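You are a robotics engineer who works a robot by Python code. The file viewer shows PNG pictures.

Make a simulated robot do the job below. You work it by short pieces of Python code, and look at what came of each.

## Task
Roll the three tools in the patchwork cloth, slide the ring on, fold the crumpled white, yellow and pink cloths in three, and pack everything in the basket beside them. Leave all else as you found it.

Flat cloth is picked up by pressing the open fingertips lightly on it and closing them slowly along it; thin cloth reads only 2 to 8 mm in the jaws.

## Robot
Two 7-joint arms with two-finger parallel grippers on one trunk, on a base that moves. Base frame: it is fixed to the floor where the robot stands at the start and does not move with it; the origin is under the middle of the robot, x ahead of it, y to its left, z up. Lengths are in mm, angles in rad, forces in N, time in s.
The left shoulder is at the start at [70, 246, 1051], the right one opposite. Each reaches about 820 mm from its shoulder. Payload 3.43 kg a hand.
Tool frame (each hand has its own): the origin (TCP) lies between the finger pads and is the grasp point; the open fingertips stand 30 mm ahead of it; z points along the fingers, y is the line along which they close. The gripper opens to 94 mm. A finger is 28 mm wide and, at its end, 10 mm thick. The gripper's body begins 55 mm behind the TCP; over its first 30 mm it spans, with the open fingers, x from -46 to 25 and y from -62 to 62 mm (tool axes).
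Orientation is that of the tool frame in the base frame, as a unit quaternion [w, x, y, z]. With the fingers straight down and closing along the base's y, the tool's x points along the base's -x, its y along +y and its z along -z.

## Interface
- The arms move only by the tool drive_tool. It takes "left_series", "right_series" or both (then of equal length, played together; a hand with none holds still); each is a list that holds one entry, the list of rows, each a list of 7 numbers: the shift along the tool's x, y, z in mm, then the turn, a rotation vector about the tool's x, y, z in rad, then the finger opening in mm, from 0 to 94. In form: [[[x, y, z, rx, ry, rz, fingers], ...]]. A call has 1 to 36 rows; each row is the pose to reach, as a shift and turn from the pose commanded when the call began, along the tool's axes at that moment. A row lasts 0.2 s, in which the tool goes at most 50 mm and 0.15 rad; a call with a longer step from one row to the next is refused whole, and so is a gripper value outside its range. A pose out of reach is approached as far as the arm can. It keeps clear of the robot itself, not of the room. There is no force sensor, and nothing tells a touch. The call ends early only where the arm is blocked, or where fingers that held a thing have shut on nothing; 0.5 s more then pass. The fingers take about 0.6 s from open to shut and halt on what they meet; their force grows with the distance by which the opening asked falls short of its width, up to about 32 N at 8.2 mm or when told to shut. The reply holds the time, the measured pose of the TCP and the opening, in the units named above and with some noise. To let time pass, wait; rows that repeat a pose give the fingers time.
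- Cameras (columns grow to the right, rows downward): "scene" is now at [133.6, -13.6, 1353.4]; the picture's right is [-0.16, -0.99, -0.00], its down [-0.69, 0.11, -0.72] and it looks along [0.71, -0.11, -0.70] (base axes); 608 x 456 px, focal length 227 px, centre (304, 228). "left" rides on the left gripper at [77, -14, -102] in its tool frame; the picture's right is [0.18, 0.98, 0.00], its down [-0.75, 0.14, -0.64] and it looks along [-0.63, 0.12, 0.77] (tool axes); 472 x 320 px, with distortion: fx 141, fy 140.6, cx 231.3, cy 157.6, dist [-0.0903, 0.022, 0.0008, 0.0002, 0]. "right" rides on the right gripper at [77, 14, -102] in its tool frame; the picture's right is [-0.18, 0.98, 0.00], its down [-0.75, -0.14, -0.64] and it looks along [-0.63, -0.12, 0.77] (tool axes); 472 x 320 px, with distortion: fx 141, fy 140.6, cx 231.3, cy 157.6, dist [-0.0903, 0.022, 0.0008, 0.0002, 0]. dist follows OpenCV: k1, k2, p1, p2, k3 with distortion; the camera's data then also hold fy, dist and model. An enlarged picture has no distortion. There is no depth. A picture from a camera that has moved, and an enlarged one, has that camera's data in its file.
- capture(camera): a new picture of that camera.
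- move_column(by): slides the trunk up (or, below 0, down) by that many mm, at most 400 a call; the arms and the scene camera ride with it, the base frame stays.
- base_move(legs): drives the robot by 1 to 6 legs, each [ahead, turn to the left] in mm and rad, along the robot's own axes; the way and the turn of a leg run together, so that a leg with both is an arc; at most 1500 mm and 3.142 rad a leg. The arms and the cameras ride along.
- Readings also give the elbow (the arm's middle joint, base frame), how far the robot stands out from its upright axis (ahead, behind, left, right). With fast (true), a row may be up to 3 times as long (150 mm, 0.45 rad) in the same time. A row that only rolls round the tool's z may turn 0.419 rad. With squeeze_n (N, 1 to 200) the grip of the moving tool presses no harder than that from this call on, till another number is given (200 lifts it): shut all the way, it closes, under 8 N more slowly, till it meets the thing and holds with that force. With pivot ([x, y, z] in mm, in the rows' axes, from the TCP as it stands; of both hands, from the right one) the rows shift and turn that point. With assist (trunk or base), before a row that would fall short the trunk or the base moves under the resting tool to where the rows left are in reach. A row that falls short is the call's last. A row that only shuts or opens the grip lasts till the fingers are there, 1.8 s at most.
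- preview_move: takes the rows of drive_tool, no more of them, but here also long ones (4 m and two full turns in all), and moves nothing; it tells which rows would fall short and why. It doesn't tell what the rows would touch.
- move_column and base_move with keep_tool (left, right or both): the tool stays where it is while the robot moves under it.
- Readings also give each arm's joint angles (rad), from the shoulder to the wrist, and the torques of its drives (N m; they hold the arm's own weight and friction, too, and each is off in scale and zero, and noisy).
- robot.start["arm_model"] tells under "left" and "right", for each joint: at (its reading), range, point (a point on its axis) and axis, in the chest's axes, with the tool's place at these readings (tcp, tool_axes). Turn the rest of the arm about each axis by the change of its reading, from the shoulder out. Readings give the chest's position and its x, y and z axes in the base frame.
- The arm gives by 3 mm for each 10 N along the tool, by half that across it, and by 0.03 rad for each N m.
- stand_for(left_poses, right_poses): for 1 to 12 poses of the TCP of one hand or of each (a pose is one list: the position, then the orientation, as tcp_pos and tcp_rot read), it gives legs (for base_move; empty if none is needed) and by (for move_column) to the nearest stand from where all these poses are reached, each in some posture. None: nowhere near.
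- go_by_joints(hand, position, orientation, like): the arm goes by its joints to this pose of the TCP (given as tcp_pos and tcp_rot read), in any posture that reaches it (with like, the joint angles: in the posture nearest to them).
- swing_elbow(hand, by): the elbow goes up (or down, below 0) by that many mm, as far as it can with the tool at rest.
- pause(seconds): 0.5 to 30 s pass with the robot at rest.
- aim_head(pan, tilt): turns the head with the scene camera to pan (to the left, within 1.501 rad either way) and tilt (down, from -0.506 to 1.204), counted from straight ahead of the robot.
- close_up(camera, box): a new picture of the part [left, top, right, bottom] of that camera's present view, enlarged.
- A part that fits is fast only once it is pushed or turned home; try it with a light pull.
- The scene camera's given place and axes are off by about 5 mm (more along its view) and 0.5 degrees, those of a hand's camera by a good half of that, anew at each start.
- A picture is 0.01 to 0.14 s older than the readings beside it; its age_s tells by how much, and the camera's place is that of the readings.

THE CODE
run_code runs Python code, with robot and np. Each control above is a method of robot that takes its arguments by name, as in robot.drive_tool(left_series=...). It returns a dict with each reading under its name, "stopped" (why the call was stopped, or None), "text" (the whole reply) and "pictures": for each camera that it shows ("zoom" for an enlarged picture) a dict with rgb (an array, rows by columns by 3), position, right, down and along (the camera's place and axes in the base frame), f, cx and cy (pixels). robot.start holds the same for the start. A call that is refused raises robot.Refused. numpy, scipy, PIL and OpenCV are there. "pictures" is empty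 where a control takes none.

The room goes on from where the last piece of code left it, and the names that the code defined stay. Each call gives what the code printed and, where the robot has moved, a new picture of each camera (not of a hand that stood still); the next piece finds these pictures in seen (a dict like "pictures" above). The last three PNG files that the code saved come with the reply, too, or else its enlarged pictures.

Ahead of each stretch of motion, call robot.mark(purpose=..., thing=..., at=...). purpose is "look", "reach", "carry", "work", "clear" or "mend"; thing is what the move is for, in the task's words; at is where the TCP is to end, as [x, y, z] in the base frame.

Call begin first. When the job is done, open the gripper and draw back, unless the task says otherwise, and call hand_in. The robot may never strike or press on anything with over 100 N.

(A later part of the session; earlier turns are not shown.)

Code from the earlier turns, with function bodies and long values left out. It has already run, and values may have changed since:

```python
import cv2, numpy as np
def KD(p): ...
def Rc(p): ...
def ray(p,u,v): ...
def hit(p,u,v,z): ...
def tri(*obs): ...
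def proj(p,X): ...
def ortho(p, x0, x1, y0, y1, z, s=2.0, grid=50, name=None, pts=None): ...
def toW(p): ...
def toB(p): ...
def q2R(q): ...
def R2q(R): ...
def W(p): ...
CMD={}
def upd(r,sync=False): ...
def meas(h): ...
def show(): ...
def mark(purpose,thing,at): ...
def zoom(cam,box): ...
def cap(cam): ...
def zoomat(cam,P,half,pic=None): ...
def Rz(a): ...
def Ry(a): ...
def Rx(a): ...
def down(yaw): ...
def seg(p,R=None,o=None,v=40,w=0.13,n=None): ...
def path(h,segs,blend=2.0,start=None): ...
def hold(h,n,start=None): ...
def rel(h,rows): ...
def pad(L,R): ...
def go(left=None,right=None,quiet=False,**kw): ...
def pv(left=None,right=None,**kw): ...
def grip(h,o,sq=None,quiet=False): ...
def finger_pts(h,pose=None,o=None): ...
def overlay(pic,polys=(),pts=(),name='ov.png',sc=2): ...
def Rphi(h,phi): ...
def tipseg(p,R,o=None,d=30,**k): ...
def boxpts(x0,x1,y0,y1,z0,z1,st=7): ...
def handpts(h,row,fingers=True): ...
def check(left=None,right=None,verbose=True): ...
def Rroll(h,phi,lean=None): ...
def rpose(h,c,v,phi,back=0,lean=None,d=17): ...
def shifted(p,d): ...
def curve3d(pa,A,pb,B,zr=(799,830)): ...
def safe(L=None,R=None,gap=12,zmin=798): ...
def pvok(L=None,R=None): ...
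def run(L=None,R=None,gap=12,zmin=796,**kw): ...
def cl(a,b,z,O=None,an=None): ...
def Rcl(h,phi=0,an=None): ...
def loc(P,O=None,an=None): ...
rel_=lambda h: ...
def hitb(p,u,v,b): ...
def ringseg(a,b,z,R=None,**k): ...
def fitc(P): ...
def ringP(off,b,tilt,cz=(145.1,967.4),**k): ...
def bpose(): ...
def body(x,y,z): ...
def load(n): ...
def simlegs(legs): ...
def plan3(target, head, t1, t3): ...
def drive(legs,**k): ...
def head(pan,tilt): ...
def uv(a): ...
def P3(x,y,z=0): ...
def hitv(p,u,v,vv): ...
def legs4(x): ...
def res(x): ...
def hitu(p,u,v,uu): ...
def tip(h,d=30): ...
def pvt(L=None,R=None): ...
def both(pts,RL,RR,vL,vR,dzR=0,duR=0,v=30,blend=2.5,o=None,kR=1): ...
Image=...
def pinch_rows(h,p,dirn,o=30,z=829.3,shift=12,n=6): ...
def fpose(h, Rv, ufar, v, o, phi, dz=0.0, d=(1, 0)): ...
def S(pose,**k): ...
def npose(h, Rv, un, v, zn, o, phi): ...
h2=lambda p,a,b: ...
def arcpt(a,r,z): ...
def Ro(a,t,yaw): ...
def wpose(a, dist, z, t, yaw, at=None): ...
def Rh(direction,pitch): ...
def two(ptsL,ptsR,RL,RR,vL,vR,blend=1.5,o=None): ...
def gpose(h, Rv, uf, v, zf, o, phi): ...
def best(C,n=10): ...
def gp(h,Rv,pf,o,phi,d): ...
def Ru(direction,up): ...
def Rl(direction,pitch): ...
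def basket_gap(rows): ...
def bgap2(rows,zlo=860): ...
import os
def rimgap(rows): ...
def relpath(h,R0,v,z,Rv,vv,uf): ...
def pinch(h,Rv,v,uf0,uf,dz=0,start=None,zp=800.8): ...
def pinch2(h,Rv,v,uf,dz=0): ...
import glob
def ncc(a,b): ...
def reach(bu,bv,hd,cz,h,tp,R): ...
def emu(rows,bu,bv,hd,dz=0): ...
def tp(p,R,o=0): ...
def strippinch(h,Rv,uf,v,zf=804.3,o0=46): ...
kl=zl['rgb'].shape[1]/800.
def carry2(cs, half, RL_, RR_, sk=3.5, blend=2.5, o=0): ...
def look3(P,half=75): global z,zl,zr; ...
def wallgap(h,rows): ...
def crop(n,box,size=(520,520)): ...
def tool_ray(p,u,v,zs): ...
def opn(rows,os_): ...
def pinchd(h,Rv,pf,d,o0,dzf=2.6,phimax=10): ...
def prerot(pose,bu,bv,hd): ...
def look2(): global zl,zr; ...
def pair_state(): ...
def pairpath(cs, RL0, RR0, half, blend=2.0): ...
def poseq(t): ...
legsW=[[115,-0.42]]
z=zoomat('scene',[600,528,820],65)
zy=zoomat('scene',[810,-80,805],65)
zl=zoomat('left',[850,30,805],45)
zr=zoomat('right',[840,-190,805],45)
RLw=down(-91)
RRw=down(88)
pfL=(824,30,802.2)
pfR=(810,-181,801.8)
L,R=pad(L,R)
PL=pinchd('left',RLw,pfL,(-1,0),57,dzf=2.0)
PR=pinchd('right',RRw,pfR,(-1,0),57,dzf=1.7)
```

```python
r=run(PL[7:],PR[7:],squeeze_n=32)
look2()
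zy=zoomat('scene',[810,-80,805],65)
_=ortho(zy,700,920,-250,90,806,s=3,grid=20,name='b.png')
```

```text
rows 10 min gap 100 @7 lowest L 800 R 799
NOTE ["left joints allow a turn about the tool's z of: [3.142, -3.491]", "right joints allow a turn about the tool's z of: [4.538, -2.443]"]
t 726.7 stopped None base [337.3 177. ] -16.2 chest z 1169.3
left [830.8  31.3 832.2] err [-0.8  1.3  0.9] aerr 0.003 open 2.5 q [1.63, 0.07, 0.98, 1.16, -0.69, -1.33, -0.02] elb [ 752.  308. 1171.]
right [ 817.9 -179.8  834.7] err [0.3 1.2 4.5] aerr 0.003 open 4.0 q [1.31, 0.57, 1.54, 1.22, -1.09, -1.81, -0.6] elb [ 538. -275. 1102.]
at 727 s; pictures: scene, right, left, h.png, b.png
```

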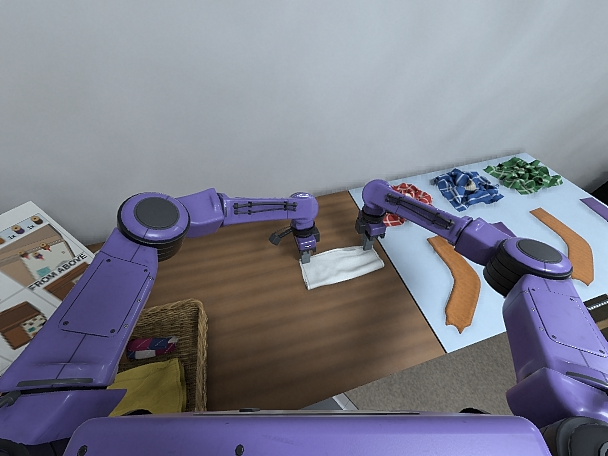

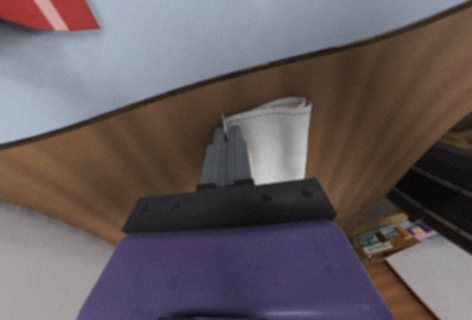

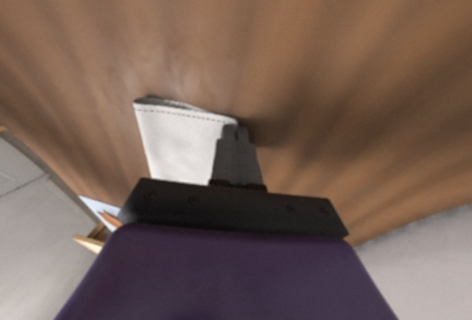

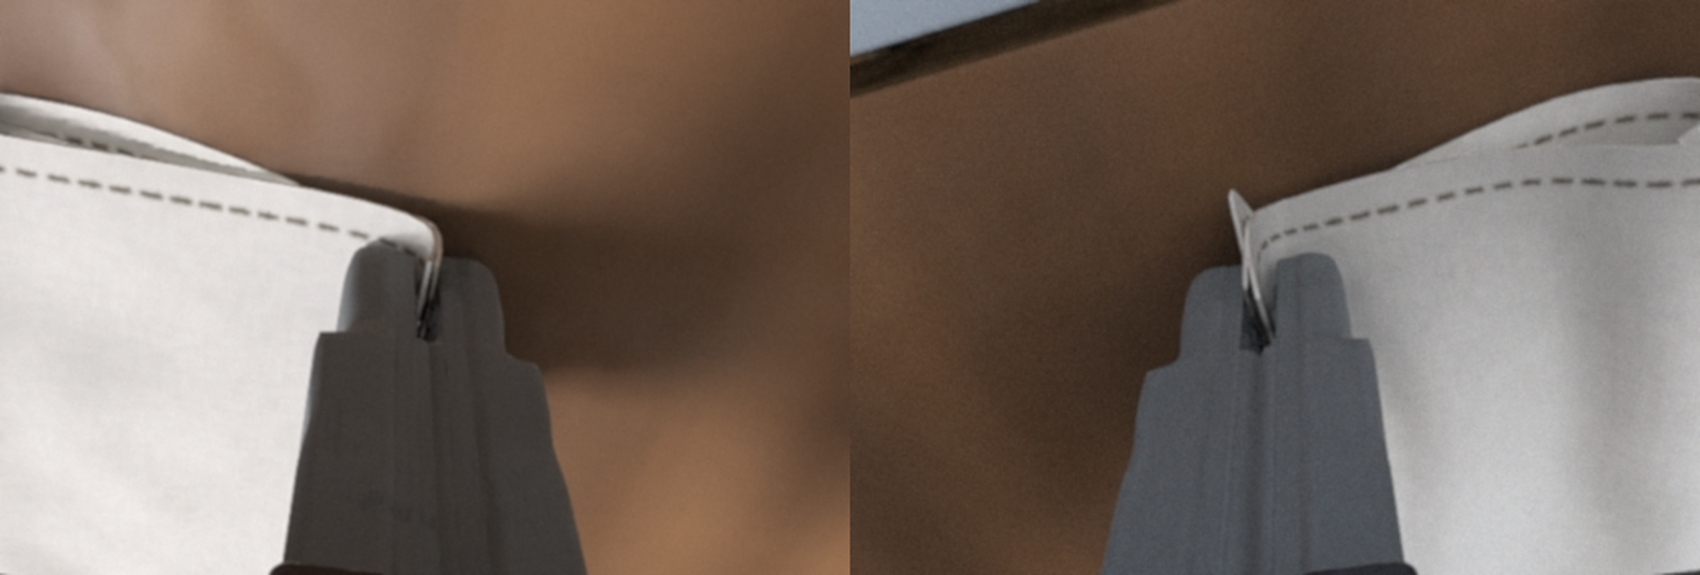

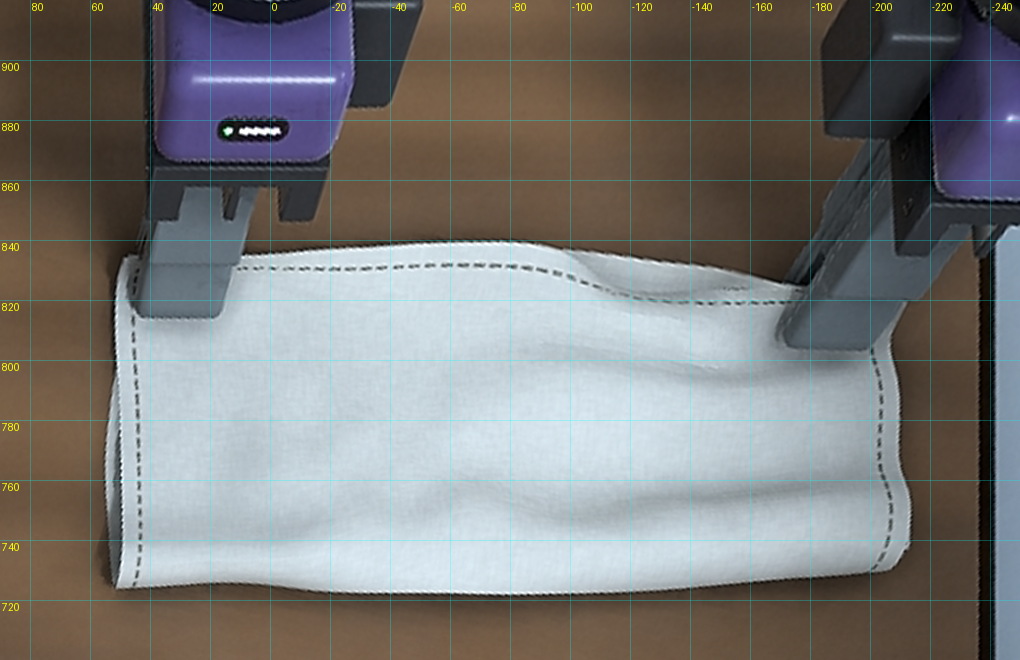

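```python
tl,tr=tip('left'),tip('right'); print(tl,tr)
L=path('left',[tipseg([tl[0]-1,tl[1],813],Ry(9)@RLw,0,n=2),tipseg([800,tl[1],880],Ry(4)@RLw,0,v=20),tipseg([770,tl[1]+10,1015],RLw,0,v=28)],blend=1.5)
R=path('right',[tipseg([tr[0]-1,tr[1],814],Ry(9)@RRw,0,n=2),tipseg([786,tr[1],880],Ry(4)@RRw,0,v=20),tipseg([756,tr[1]+10,1015],RRw,0,v=28)],blend=1.5)
L,R=pad(L,R)
mark('carry','white cloth (folded)',[612,635,878])
r=run(L,R,squeeze_n=32)
look3([760,-65,960],90)
```

```text
[826.5  30.  801.8] [ 812.5 -181.   800.7]
rows 13 min gap 100 @5 lowest L 802 R 801
NOTE ["left joints allow a turn about the tool's z of: [4.189, -3.142]", "right joints allow a turn about the tool's z of: [4.712, -3.316]"]
t 730.0 stopped None base [337.3 177. ] -16.2 chest z 1168.2
left [ 769.2   40.2 1045.3] err [-0.8  0.2  0.3] aerr 0.008 open 2.5 q [2.19, 0.21, 1.09, 1.66, -0.52, -1.49, 0.33] elb [ 717.  359. 1324.]
right [ 755.7 -170.6 1045.7] err [-0.3  0.4  0.7] aerr 0.004 open 2.7 q [1.7, 0.91, 1.6, 1.8, -0.76, -2.08, -0.22] elb [ 467. -335. 1195.]
at 730 s; pictures: scene, right, left, h.png, a.png
```

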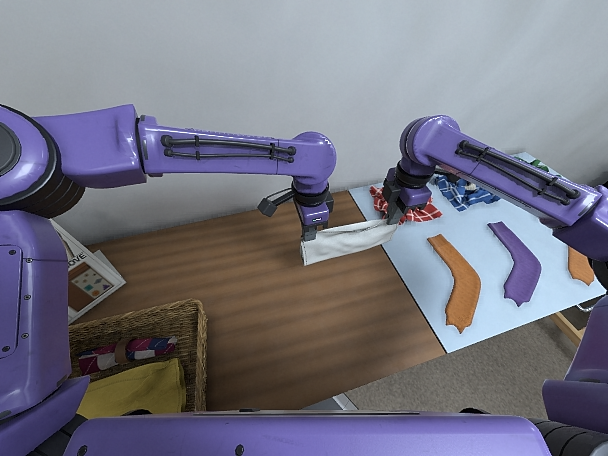

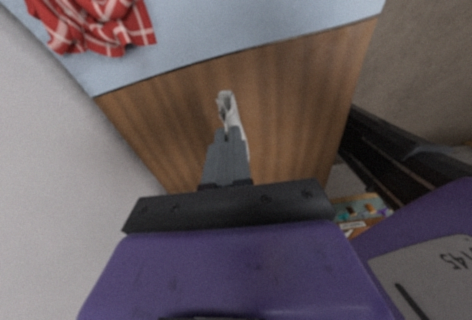

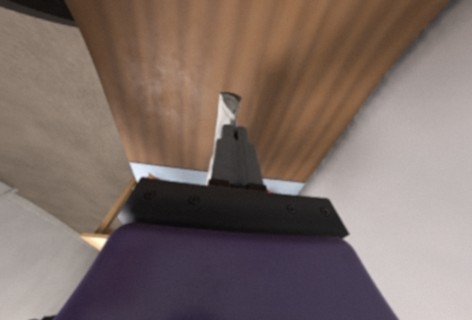

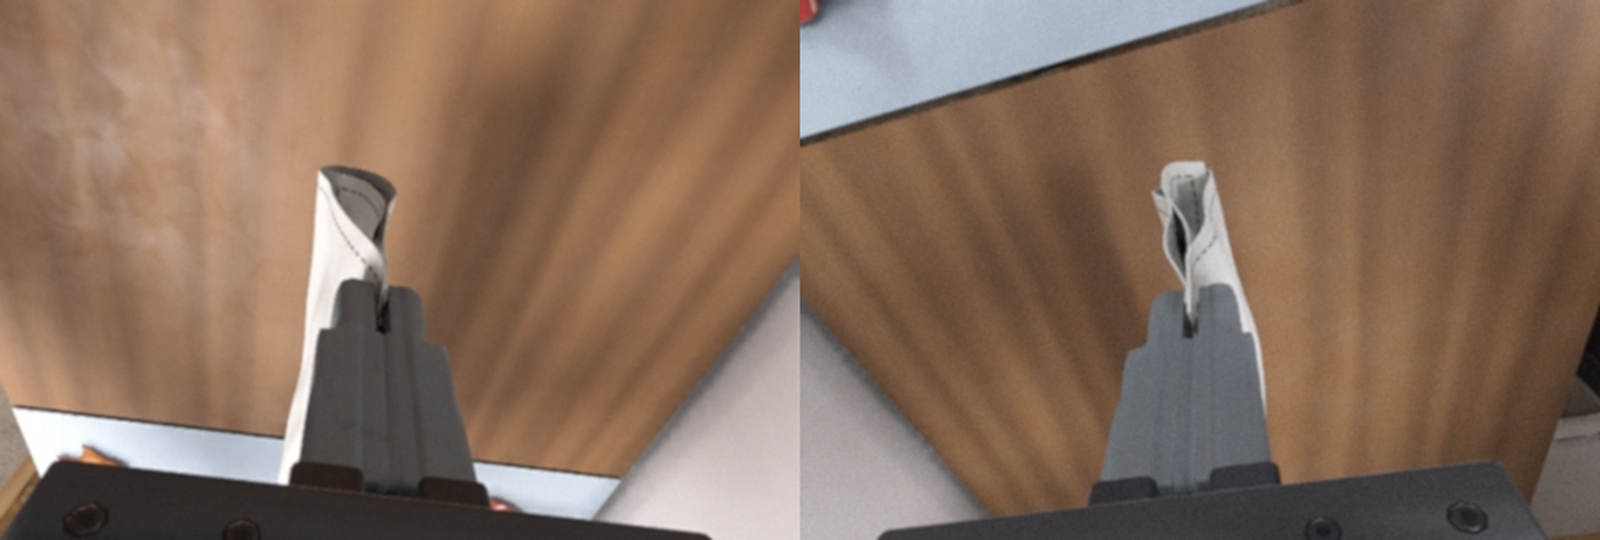

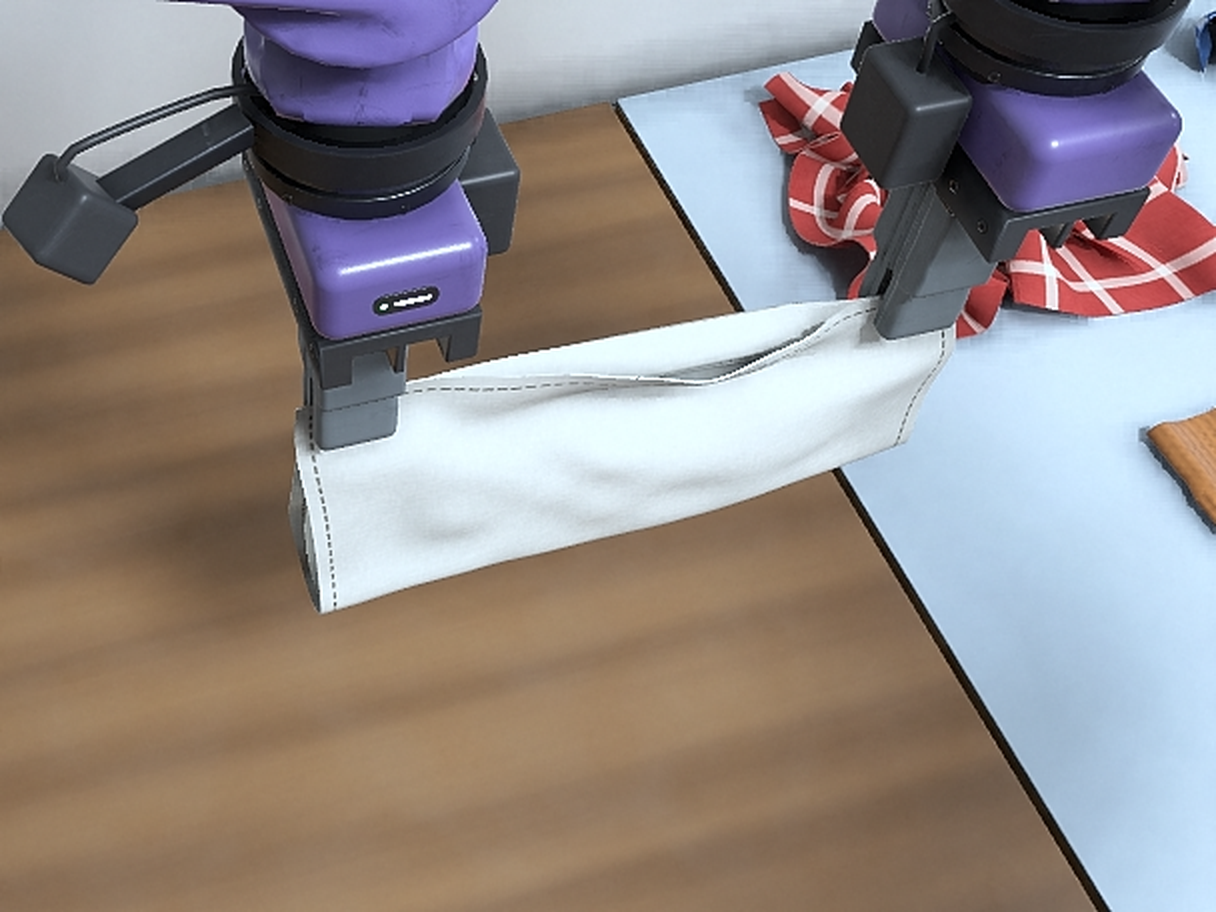

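```python
print('L fold',tri((z,321/2,613/2),(zl,319*kl,172*kl)),'R',tri((z,906/2,443/2),(zr,(1210-800)*kl,170*kl)))
for px in [(321,613),(480,566),(630,528),(760,494),(906,443)]: print(hit(z,px[0]/2,px[1]/2,916).round())
print(tip('left'),tip('right'))
legs=[[-110,0.43]]; print(simlegs(legs).round(1))
mark('carry','white cloth (folded)',[612,635,878])
r=drive(legs)
print(tip('left'),tip('right'))
m,half,yaw=pair_state(); print(m,half,yaw)
RL0=Rz(-yaw)@CMD['left'][1]; RR0=Rz(-yaw)@CMD['right'][1]
L,R=pairpath([(m[0]-35,m[1]+90,1020,yaw*0.7,0,30),(m[0]-75,m[1]+185,1020,yaw*0.35,0,36),(560,450,1020,0.5,0,36),(536,510,1012,-1.9,0,30),(531,531,988,-1.9,0,20),(530,531,955,-1.9,0,16)],RL0,RR0,half)
sep=[np.linalg.norm((a[0]+30*a[1][:,2])-(b[0]+30*b[1][:,2])) for a,b in zip(L,R)]
print(len(L),np.round(sep,1)); print([( (l_[0]+30*l_[1][:,2]).round().tolist()) for l_ in R]); print(pvt(L,R))
```

```text
L fold (array([744.1,  56.8, 923.2]), array([0.4, 0.4])) R (array([ 746. , -194.5,  939.1]), array([2.9, 2.9]))
[748.  56. 916.]
[750. -12. 916.]
[750. -78. 916.]
[ 750. -138.  916.]
[ 756. -211.  916.]
[ 770.   40. 1015.] [ 756. -171. 1015.]
[[310.5 183.3 -10. ]
 [283.2 186.6  -3.9]
 [255.7 187.    2.3]
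 [228.4 184.4   8.5]]
t 732.5 stopped None base [224.7 186.3] 8.2 chest z 1168.2
left [ 678.4  241.9 1045.5] err [0. 0. 0.] aerr 0.000 open 2.5 q [2.19, 0.22, 1.09, 1.66, -0.54, -1.48, 0.32] elb [ 498.  510. 1324.]
right [ 753.    44.4 1046.2] err [0. 0. 0.] aerr 0.000 open 2.7 q [1.7, 0.91, 1.6, 1.8, -0.76, -2.07, -0.23] elb [ 560. -228. 1195.]
[ 678.4  241.9 1015.5] [ 753.2   44.4 1016.2]
[ 715.8  143.1 1015.9] 105.56624785520836 20.744032750013535
19 [211.  210.9 210.8 210.9 210.8 210.7 210.8 210.9 210.8 210.8 210.9 211.  211.1 211.1 211.1 211.1 211.1 211.1 211.1]
[[750.0, 51.0, 1016.0], [740.0, 69.0, 1017.0], [727.0, 94.0, 1018.0], [713.0, 120.0, 1019.0], [697.0, 150.0, 1020.0], [679.0, 180.0, 1020.0], [662.0, 210.0, 1020.0], [642.0, 239.0, 1020.0], [621.0, 267.0, 1020.0], [599.0, 295.0, 1020.0], [578.0, 323.0, 1020.0], [559.0, 350.0, 1019.0], [546.0, 377.0, 1016.0], [536.0, 399.0, 1010.0], [530.0, 416.0, 999.0], [528.0, 424.0, 984.0], [527.0, 425.0, 970.0], [527.0, 425.0, 959.0], [526.0, 425.0, 955.0]]
every row is in reach
at 733 s; pictures: scene, right, left
```

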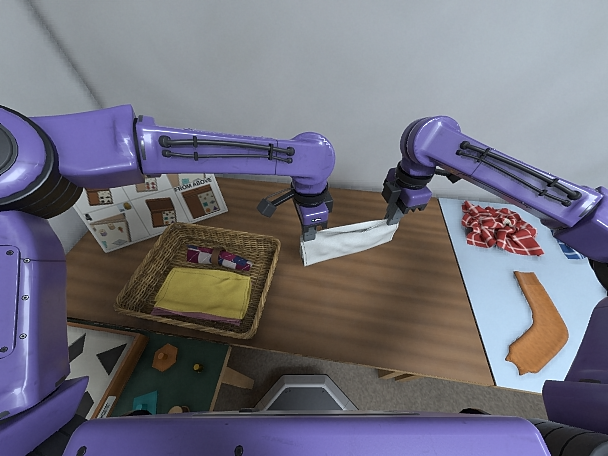

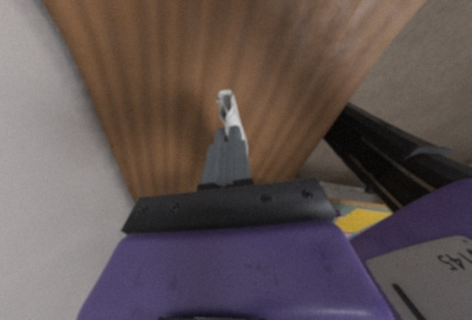

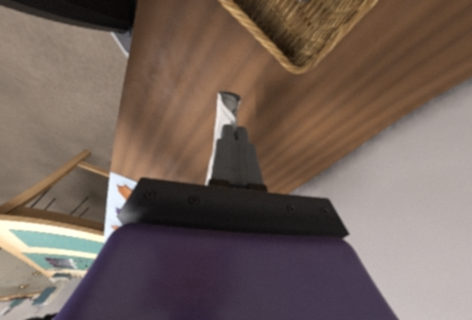

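```python
mark('carry','white cloth (folded)',L[-1][0])
r=run(L,R,squeeze_n=32)
look3([560,528,870],75)
```

```text
rows 19 min gap 99 @5 lowest L 955 R 955
NOTE ["left joints allow a turn about the tool's z of: [2.793, -3.491]", "right joints allow a turn about the tool's z of: [1.396, -4.189]"]
t 737.0 stopped None base [224.7 186.3] 8.2 chest z 1167.4
left [534.6 636.6 984.4] err [ 1.1 -0.  -0.6] aerr 0.005 open 2.5 q [2.49, 1.78, 0.74, 2.21, -0.91, -2.15, -0.44] elb [ 214.  724. 1122.]
right [527.5 425.3 984.9] err [ 1.1 -0.3 -0.1] aerr 0.005 open 2.7 q [1.81, -0.28, 1.42, 1.43, -0.81, -1.67, 0.74] elb [ 578.   98. 1227.]
at 737 s; pictures: scene, right, left, h.png, a.png
```

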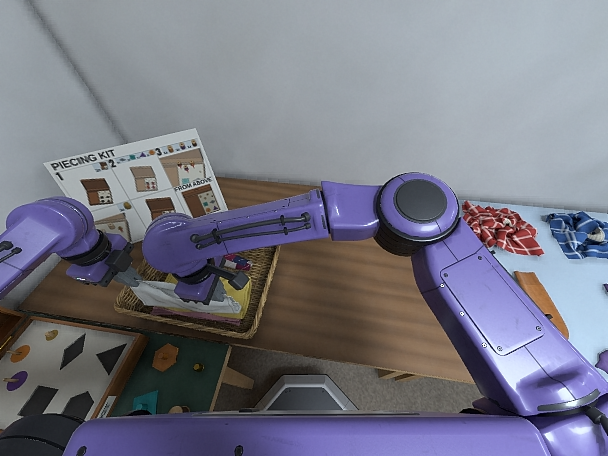

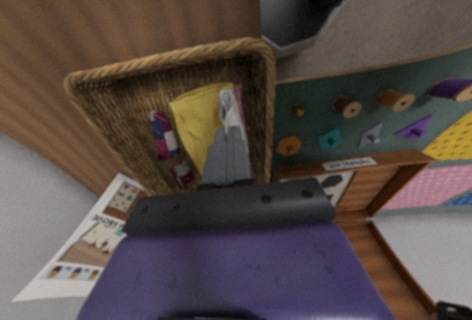

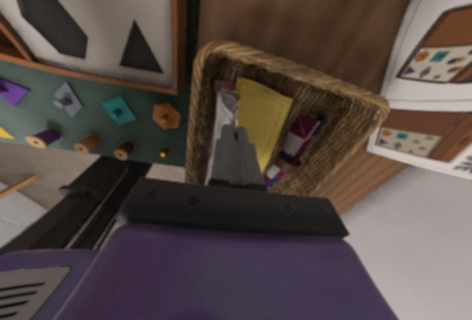

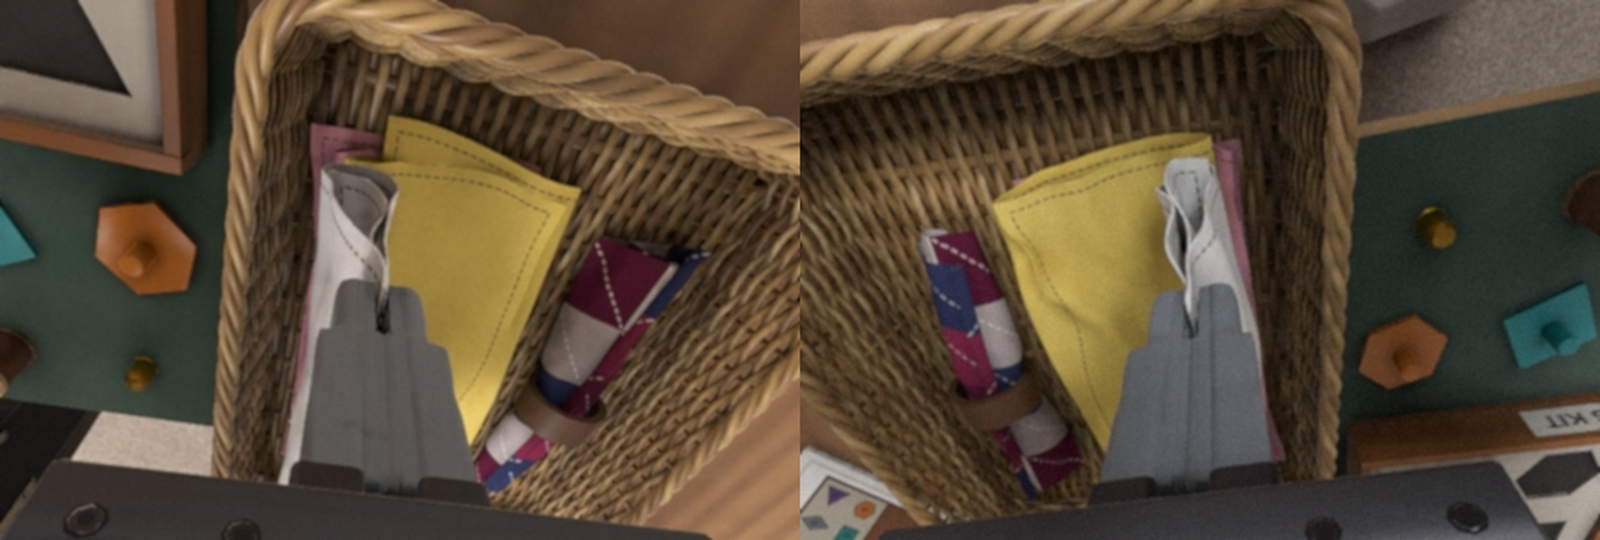

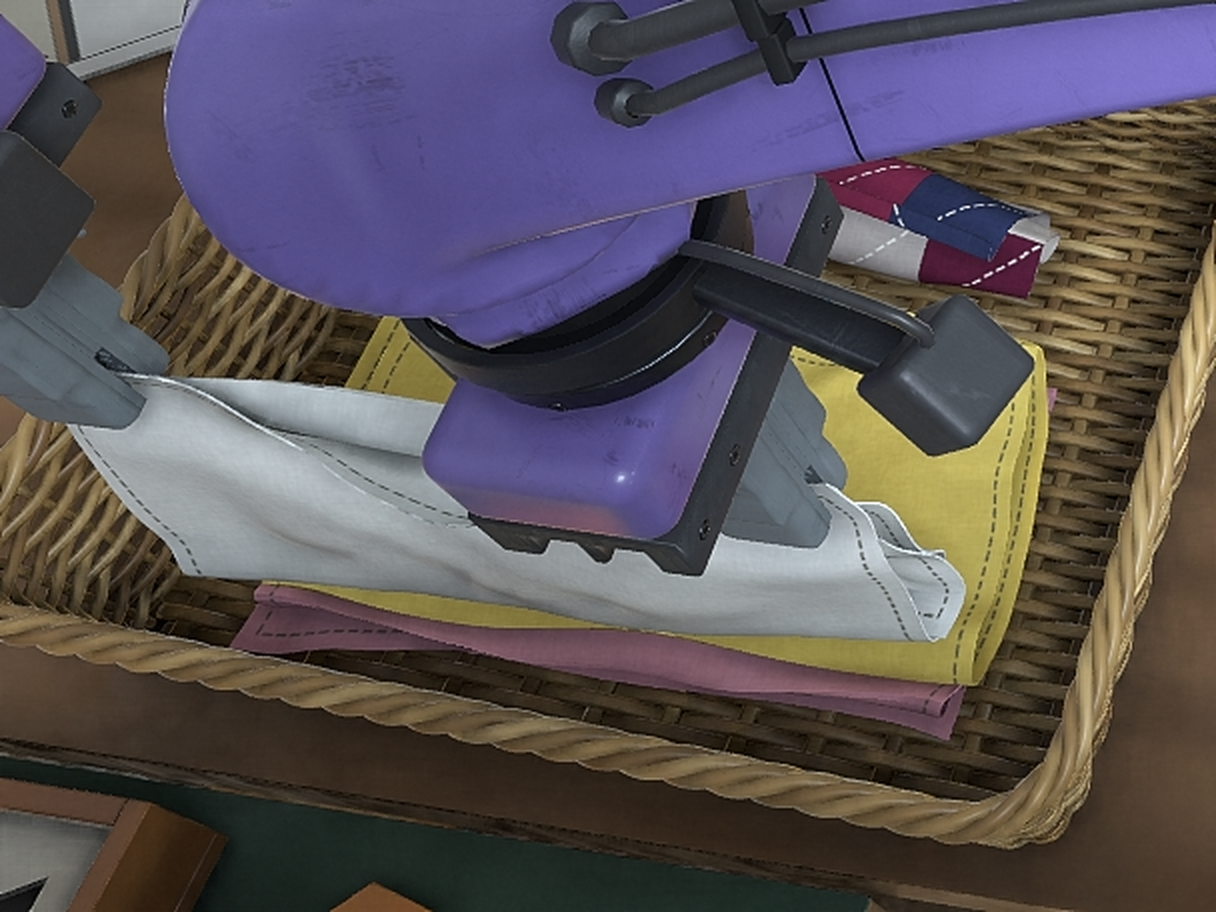

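```python
cs=[(528,531,932,-1.9,-2,12),(546,531,917,-2.3,-7,14),(582,531,882,-2.8,-12,16),(613,531,845,-3.2,-14,14)]
L,R=pairpath(cs,RL0,RR0,half+0.8,blend=1.2)
L2,R2=pairpath(cs+[(618,531,846,-3.2,-12,3,14),(646,531,848,-3.2,-3,10,14),(646,531,900,-3.2,0,20,20)],RL0,RR0,half,blend=1.2)
print(wallgap('left',L2),wallgap('right',R2),pvt(L2,R2))
mark('carry','white cloth (folded)',L[-1][0])
r=run(L,R,squeeze_n=32)
zl=zoom('left',[130,70,290,190]); zr=zoom('right',[180,70,340,190])
Image.fromarray(np.hstack([zl['rgb'],zr['rgb']])).resize((1700,575),Image.LANCZOS).save('h.png')
z=zoomat('scene',[590,528,830],65); Image.fromarray(z['rgb']).resize((1216,912),Image.LANCZOS).save('a.png')
```

```text
[70. 60. 55. 59. 58. 56. 55. 54. 53. 52. 51. 51. 51. 51. 51. 52. 53. 55. 56.] [71. 61. 56. 60. 63. 61. 60. 59. 58. 56. 54. 53. 54. 54. 55. 56. 58. 61. 61.] every row is in reach
rows 12 min gap 100 @0 lowest L 842 R 843
NOTE ["left joints allow a turn about the tool's z of: [2.269, -5.061]", "right joints allow a turn about the tool's z of: [2.793, -3.491]"]
t 739.9 stopped None base [224.7 186.3] 8.2 chest z 1168.3
left [626.6 636.1 873.2] err [ 0.4 -0.8 -0.9] aerr 0.001 open 2.5 q [2.04, 1.02, 0.64, 1.66, -0.83, -1.51, -0.84] elb [ 387.  698. 1223.]
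right [614.5 424.7 873.7] err [ 0.3  0.2 -0.4] aerr 0.003 open 2.5 q [1.44, -0.3, 1.36, 0.96, -0.83, -1.66, 0.32] elb [ 579.  103. 1129.]
at 740 s; pictures: scene, right, left, h.png, a.png
```

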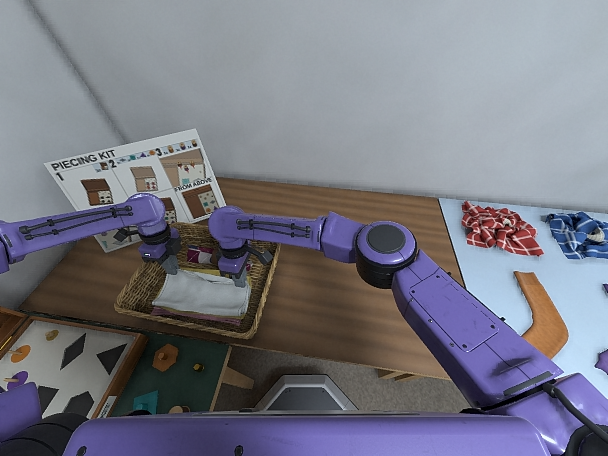

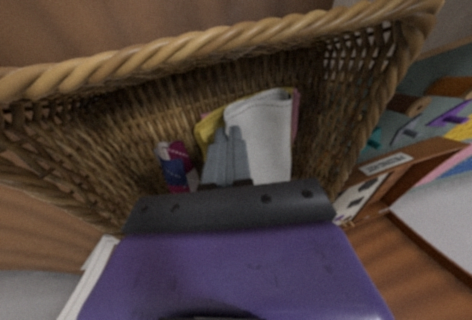

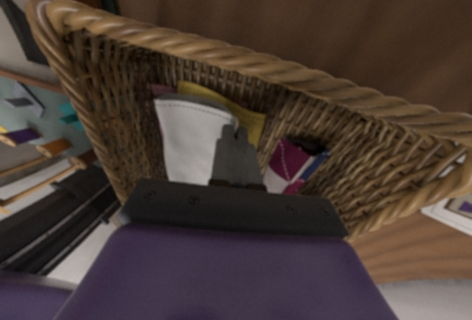

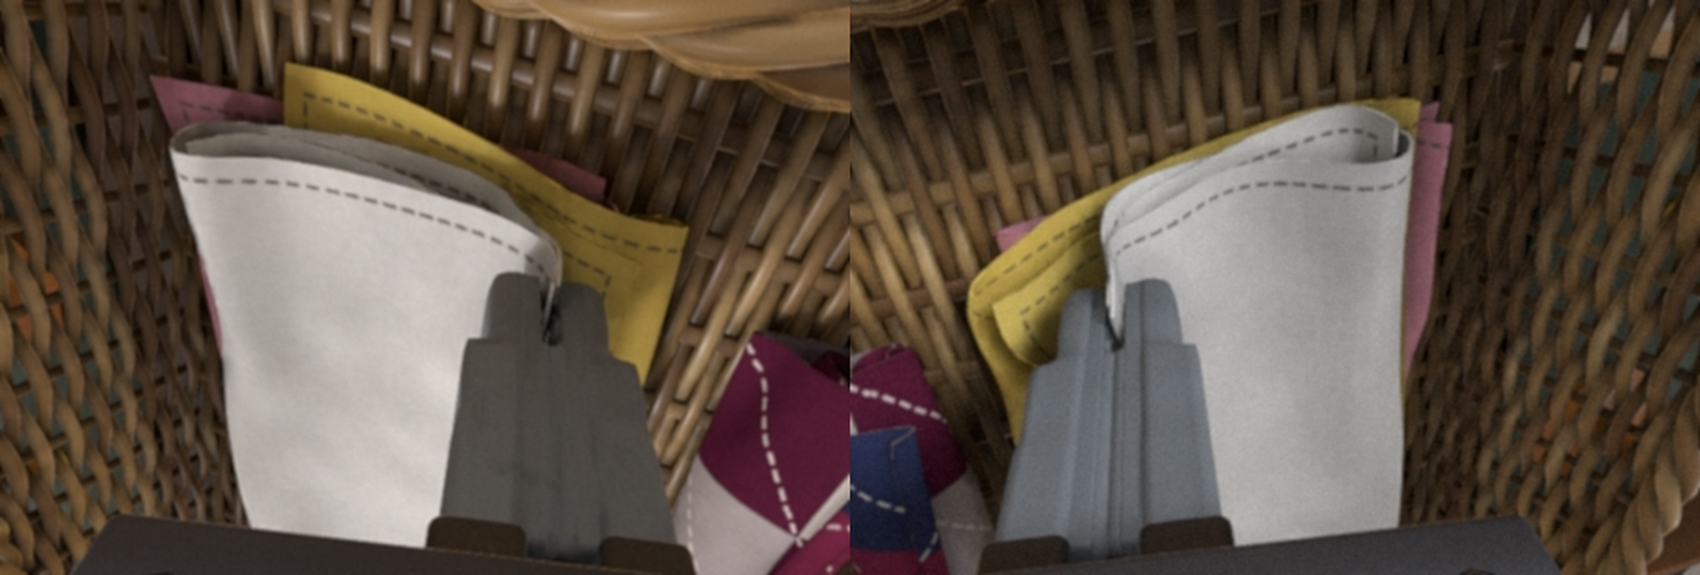

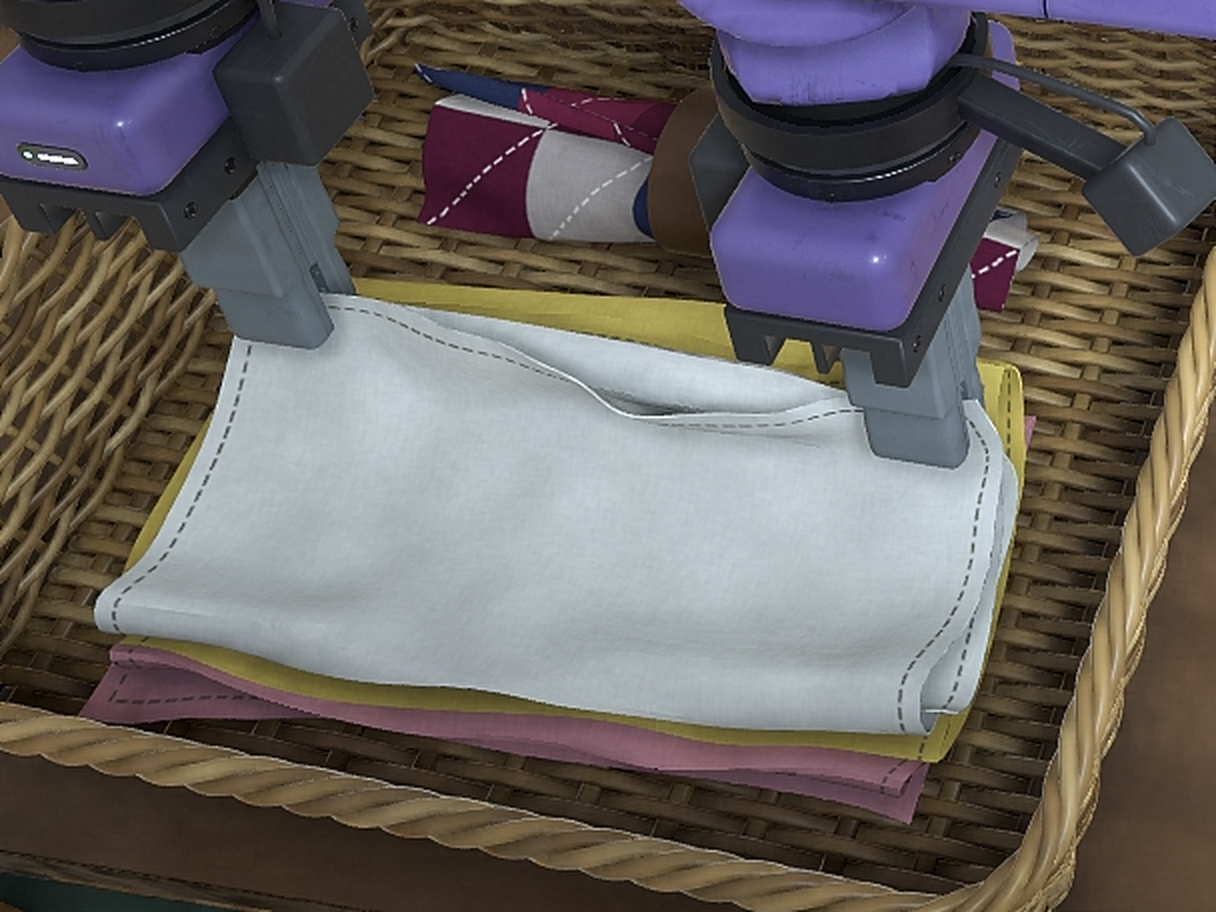

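```python
L,R=pairpath([(618,531,846,-3.2,-12,3,14),(646,531,847,-3.2,-3,9,14),(650,531,900,-3.2,0,22,20),(652,531,945,-3.2,0,25,34)],RL0,RR0,half+0.8,blend=1.2)
L=[(CMD['left'][0],CMD['left'][1],14.)]*2+[(a,b,max(c,14.)) for a,b,c in L]
R=[(CMD['right'][0],CMD['right'][1],14.)]*2+[(a,b,max(c,14.)) for a,b,c in R]
mark('clear','white cloth',L[-1][0])
r=run(L,R,squeeze_n=32)
zl=zoom('left',[150,55,310,175]); zr=zoom('right',[160,55,320,175])
Image.fromarray(np.hstack([zl['rgb'],zr['rgb']])).resize((1700,575),Image.LANCZOS).save('h.png')
z=zoomat('scene',[600,528,830],65); Image.fromarray(z['rgb']).resize((1216,912),Image.LANCZOS).save('a.png')
_=ortho(z,480,740,360,700,835,s=3,grid=20,name='o.png')
```

```text
rows 13 min gap 101 @5 lowest L 841 R 841
NOTE ["left joints allow a turn about the tool's z of: [2.269, -5.236]", "right joints allow a turn about the tool's z of: [2.269, -3.665]"]
t 743.5 stopped None base [224.7 186.3] 8.2 chest z 1167.9
left [658.4 637.2 974.3] err [ 0.5 -0.1 -0.7] aerr 0.002 open 34.5 q [2.29, 1.16, 0.69, 1.77, -0.87, -1.58, -0.79] elb [ 339.  712. 1239.]
right [646.6 424.8 974.7] err [ 0.7 -0.1 -0.3] aerr 0.003 open 34.2 q [1.7, -0.27, 1.4, 1.08, -0.83, -1.75, 0.46] elb [ 585.   96. 1198.]
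at 744 s; pictures: scene, right, left, h.png, a.png, o.png
```

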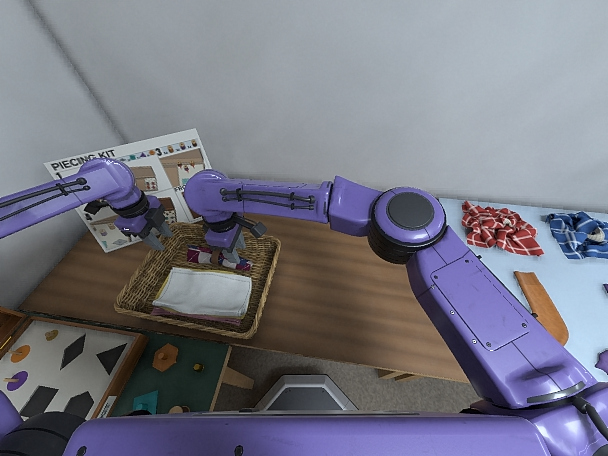

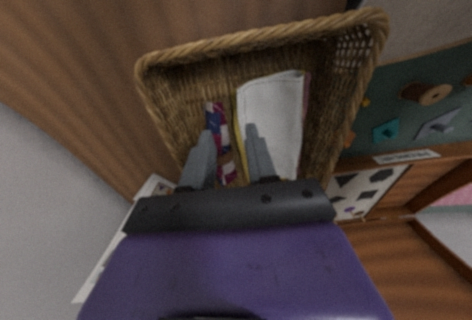

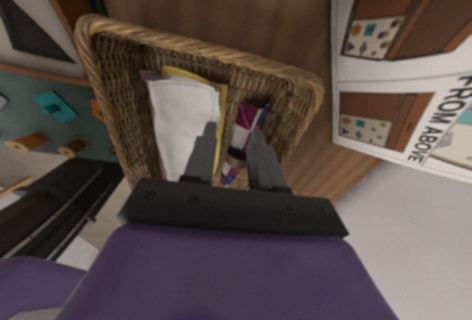

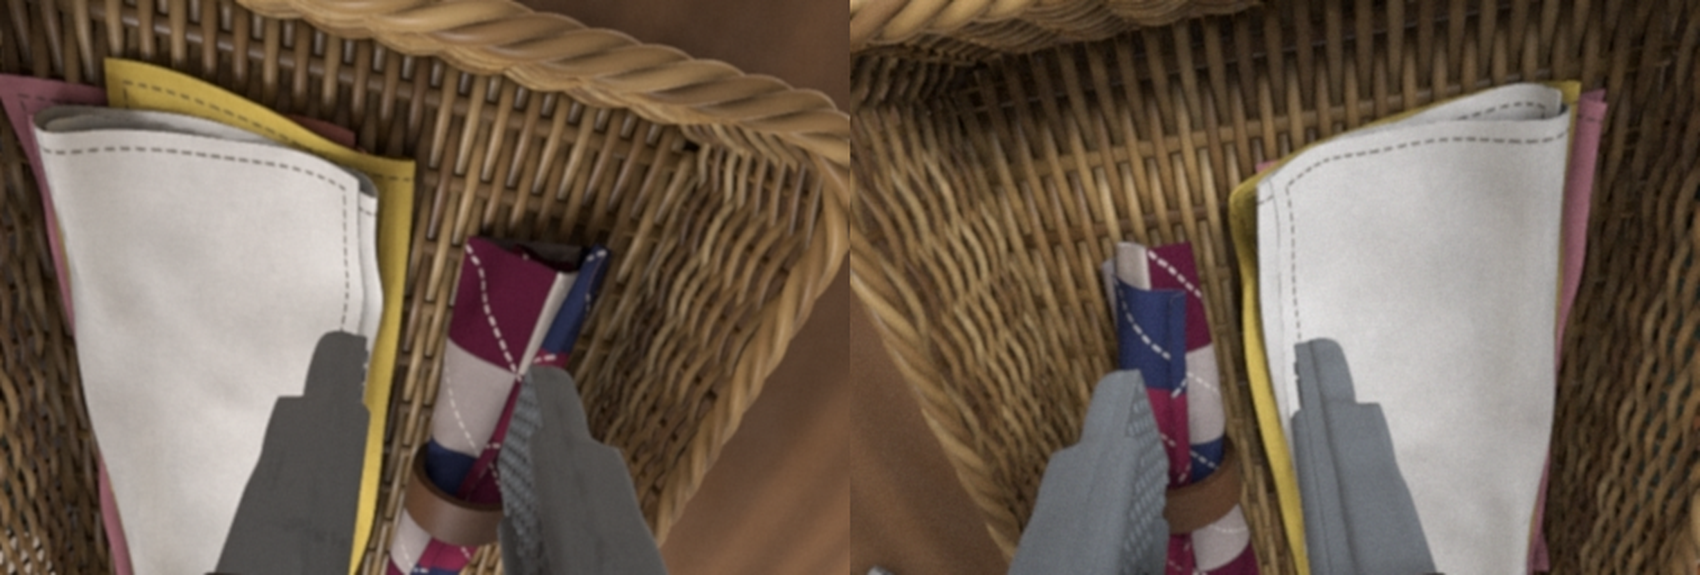

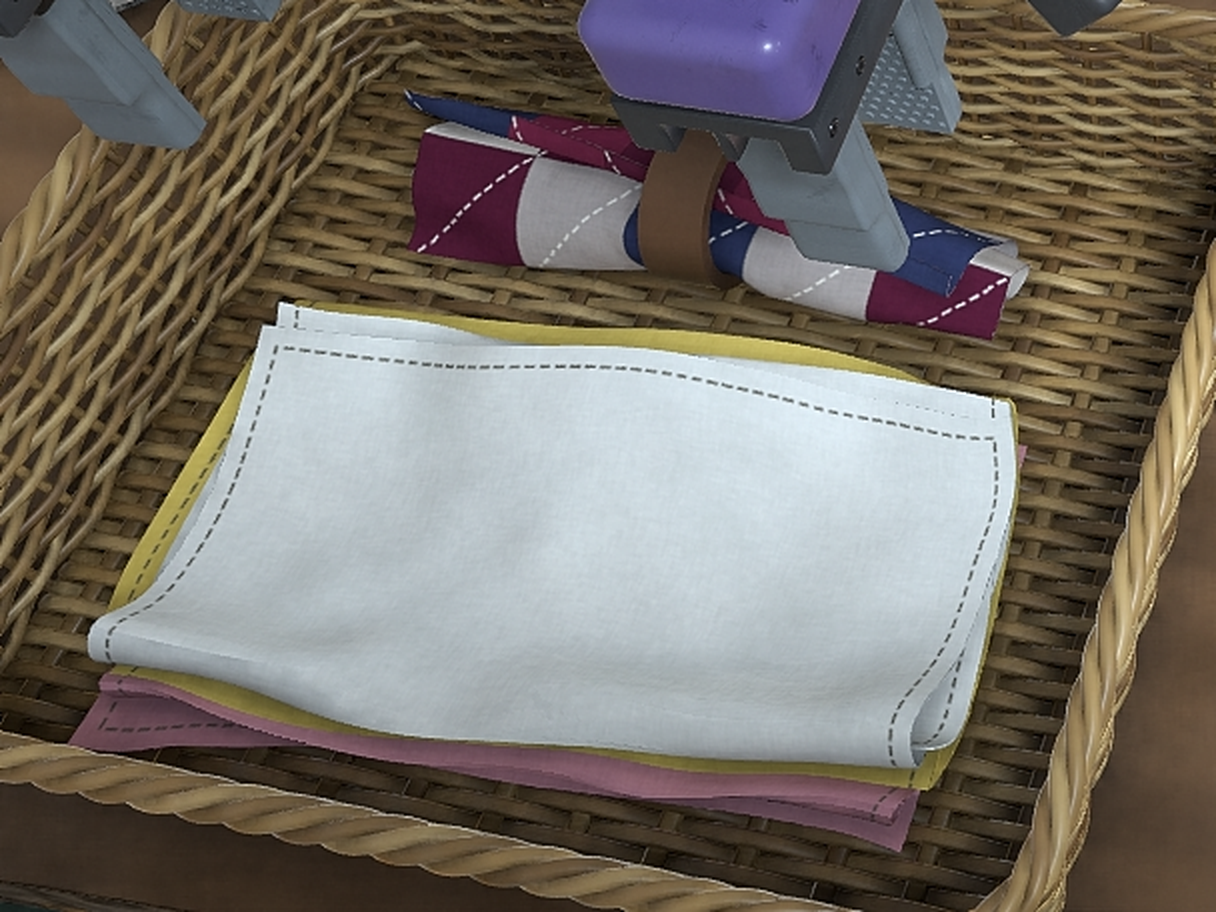

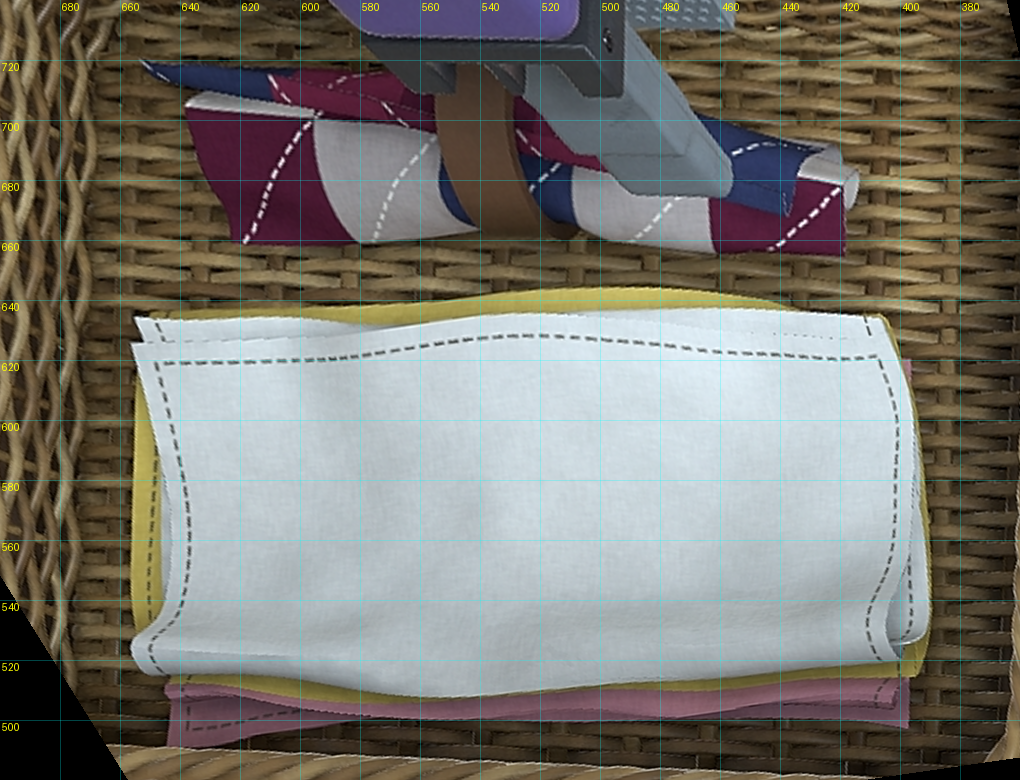

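```python
L=path('left',[tipseg([620,560,1000],down(-88),60,n=3),tipseg([520,290,1020],down(-82),85,n=7)],blend=2)
R=path('right',[tipseg([620,330,1000],down(92),60,n=3),tipseg([560,-30,1020],down(98),85,n=9)],blend=2)
L,R=pad(L,R); print(pvt(L,R))
mark('clear','basket',L[-1][0])
r=run(L,R)
ps2=cap('scene'); Image.fromarray(ps2['rgb']).resize((1216,912),Image.LANCZOS).save('s.png')
p_0=W(robot.start['pictures']['scene']); Image.fromarray(p_0['rgb']).resize((1216,912),Image.LANCZOS).save('s0.png')
print(sorted(glob.glob('pics/*scene*.json'),key=lambda s:int(s.split('/')[1].split('_')[0]))[:12])
```

```text
right hand would fall short: row 13, 14, 15 (row 13: joint 4 at its end (1 is at the shoulder); short by 7.0 mm and 0.0 rad; the last pose is in reach with the trunk moved by -50.0 mm; with assist the robot looks for a place from which the rows are in reach)
rows 15 min gap 103 @0 lowest L 949 R 949
Traceback (most recent call last):
  File "code341", line 5, in <module>
    r=run(L,R)
  File "code62", line 13, in run
    safe(L,R,gap,zmin); pvok(L,R); return go(left=L,right=R,**kw)
                        ~~~~^^^^^
  File "code62", line 11, in pvok
    assert t.strip().startswith('every row is in reach'),t
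           ~~~~~~~~~~~~~~~~~~~~^^^^^^^^^^^^^^^^^^^^^^^^^
AssertionError: right hand would fall short: row 13, 14, 15 (row 13: joint 4 at its end (1 is at the shoulder); short by 7.0 mm and 0.0 rad; the last pose is in reach with the trunk moved by -50.0 mm; with assist the robot looks for a place from which the rows are in reach)
at 744 s; pictures: scene
```

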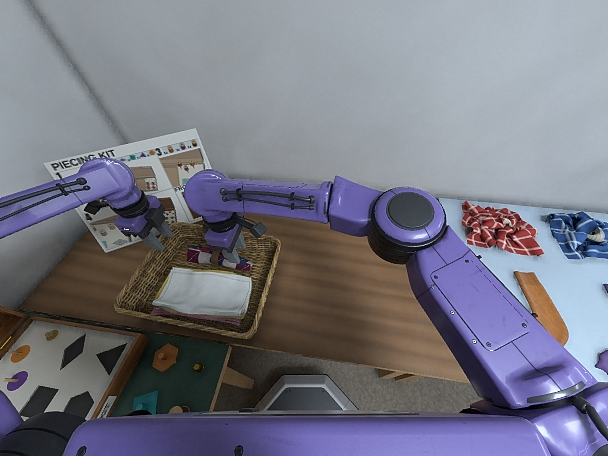

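```python
L=path('left',[tipseg([630,560,1000],down(-88),60,n=3),tipseg([560,250,1020],down(-82),85,n=8)],blend=2)
R=path('right',[tipseg([635,330,1000],down(92),60,n=3),tipseg([630,-20,1020],down(98),85,n=8)],blend=2)
L,R=pad(L,R)
mark('clear','basket',L[-1][0])
r=run(L,R)
ps2=cap('scene'); Image.fromarray(ps2['rgb']).resize((1216,912),Image.LANCZOS).save('s.png')
p_0=W(robot.start['pictures']['scene']); Image.fromarray(p_0['rgb']).resize((1216,912),Image.LANCZOS).save('s0.png')
print(sorted(glob.glob('pics/*scene*.json'),key=lambda s:int(s.split('/')[1].split('_')[0]))[:12])
```

```text
rows 14 min gap 103 @0 lowest L 950 R 950
NOTE ["left joints allow a turn about the tool's z of: [4.363, -3.491]", "right joints allow a turn about the tool's z of: [2.967, -3.142]"]
t 746.8 stopped None base [224.7 186.3] 8.2 chest z 1168.5
left [ 560.6  249.9 1049.5] err [ 0.6 -0.1 -0.5] aerr 0.003 open 84.5 q [2.44, 0.32, 1.07, 2.11, -0.51, -1.29, 0.18] elb [ 444.  535. 1375.]
right [ 630.7  -20.3 1049.7] err [ 0.7 -0.3 -0.3] aerr 0.004 open 85.2 q [1.96, 1.35, 1.41, 2.32, -0.66, -2.05, 0.1] elb [ 459. -307. 1200.]
['pics/000_scene.json', 'pics/001_scene.json', 'pics/009_scene.json', 'pics/014_scene.json', 'pics/019_scene.json', 'pics/022_scene.json', 'pics/032_scene.json', 'pics/034_scene.json', 'pics/037_scene.json', 'pics/041_scene.json', 'pics/046_scene.json', 'pics/048_scene.json']
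at 747 s; pictures: scene, right, left, s.png, s0.png
```

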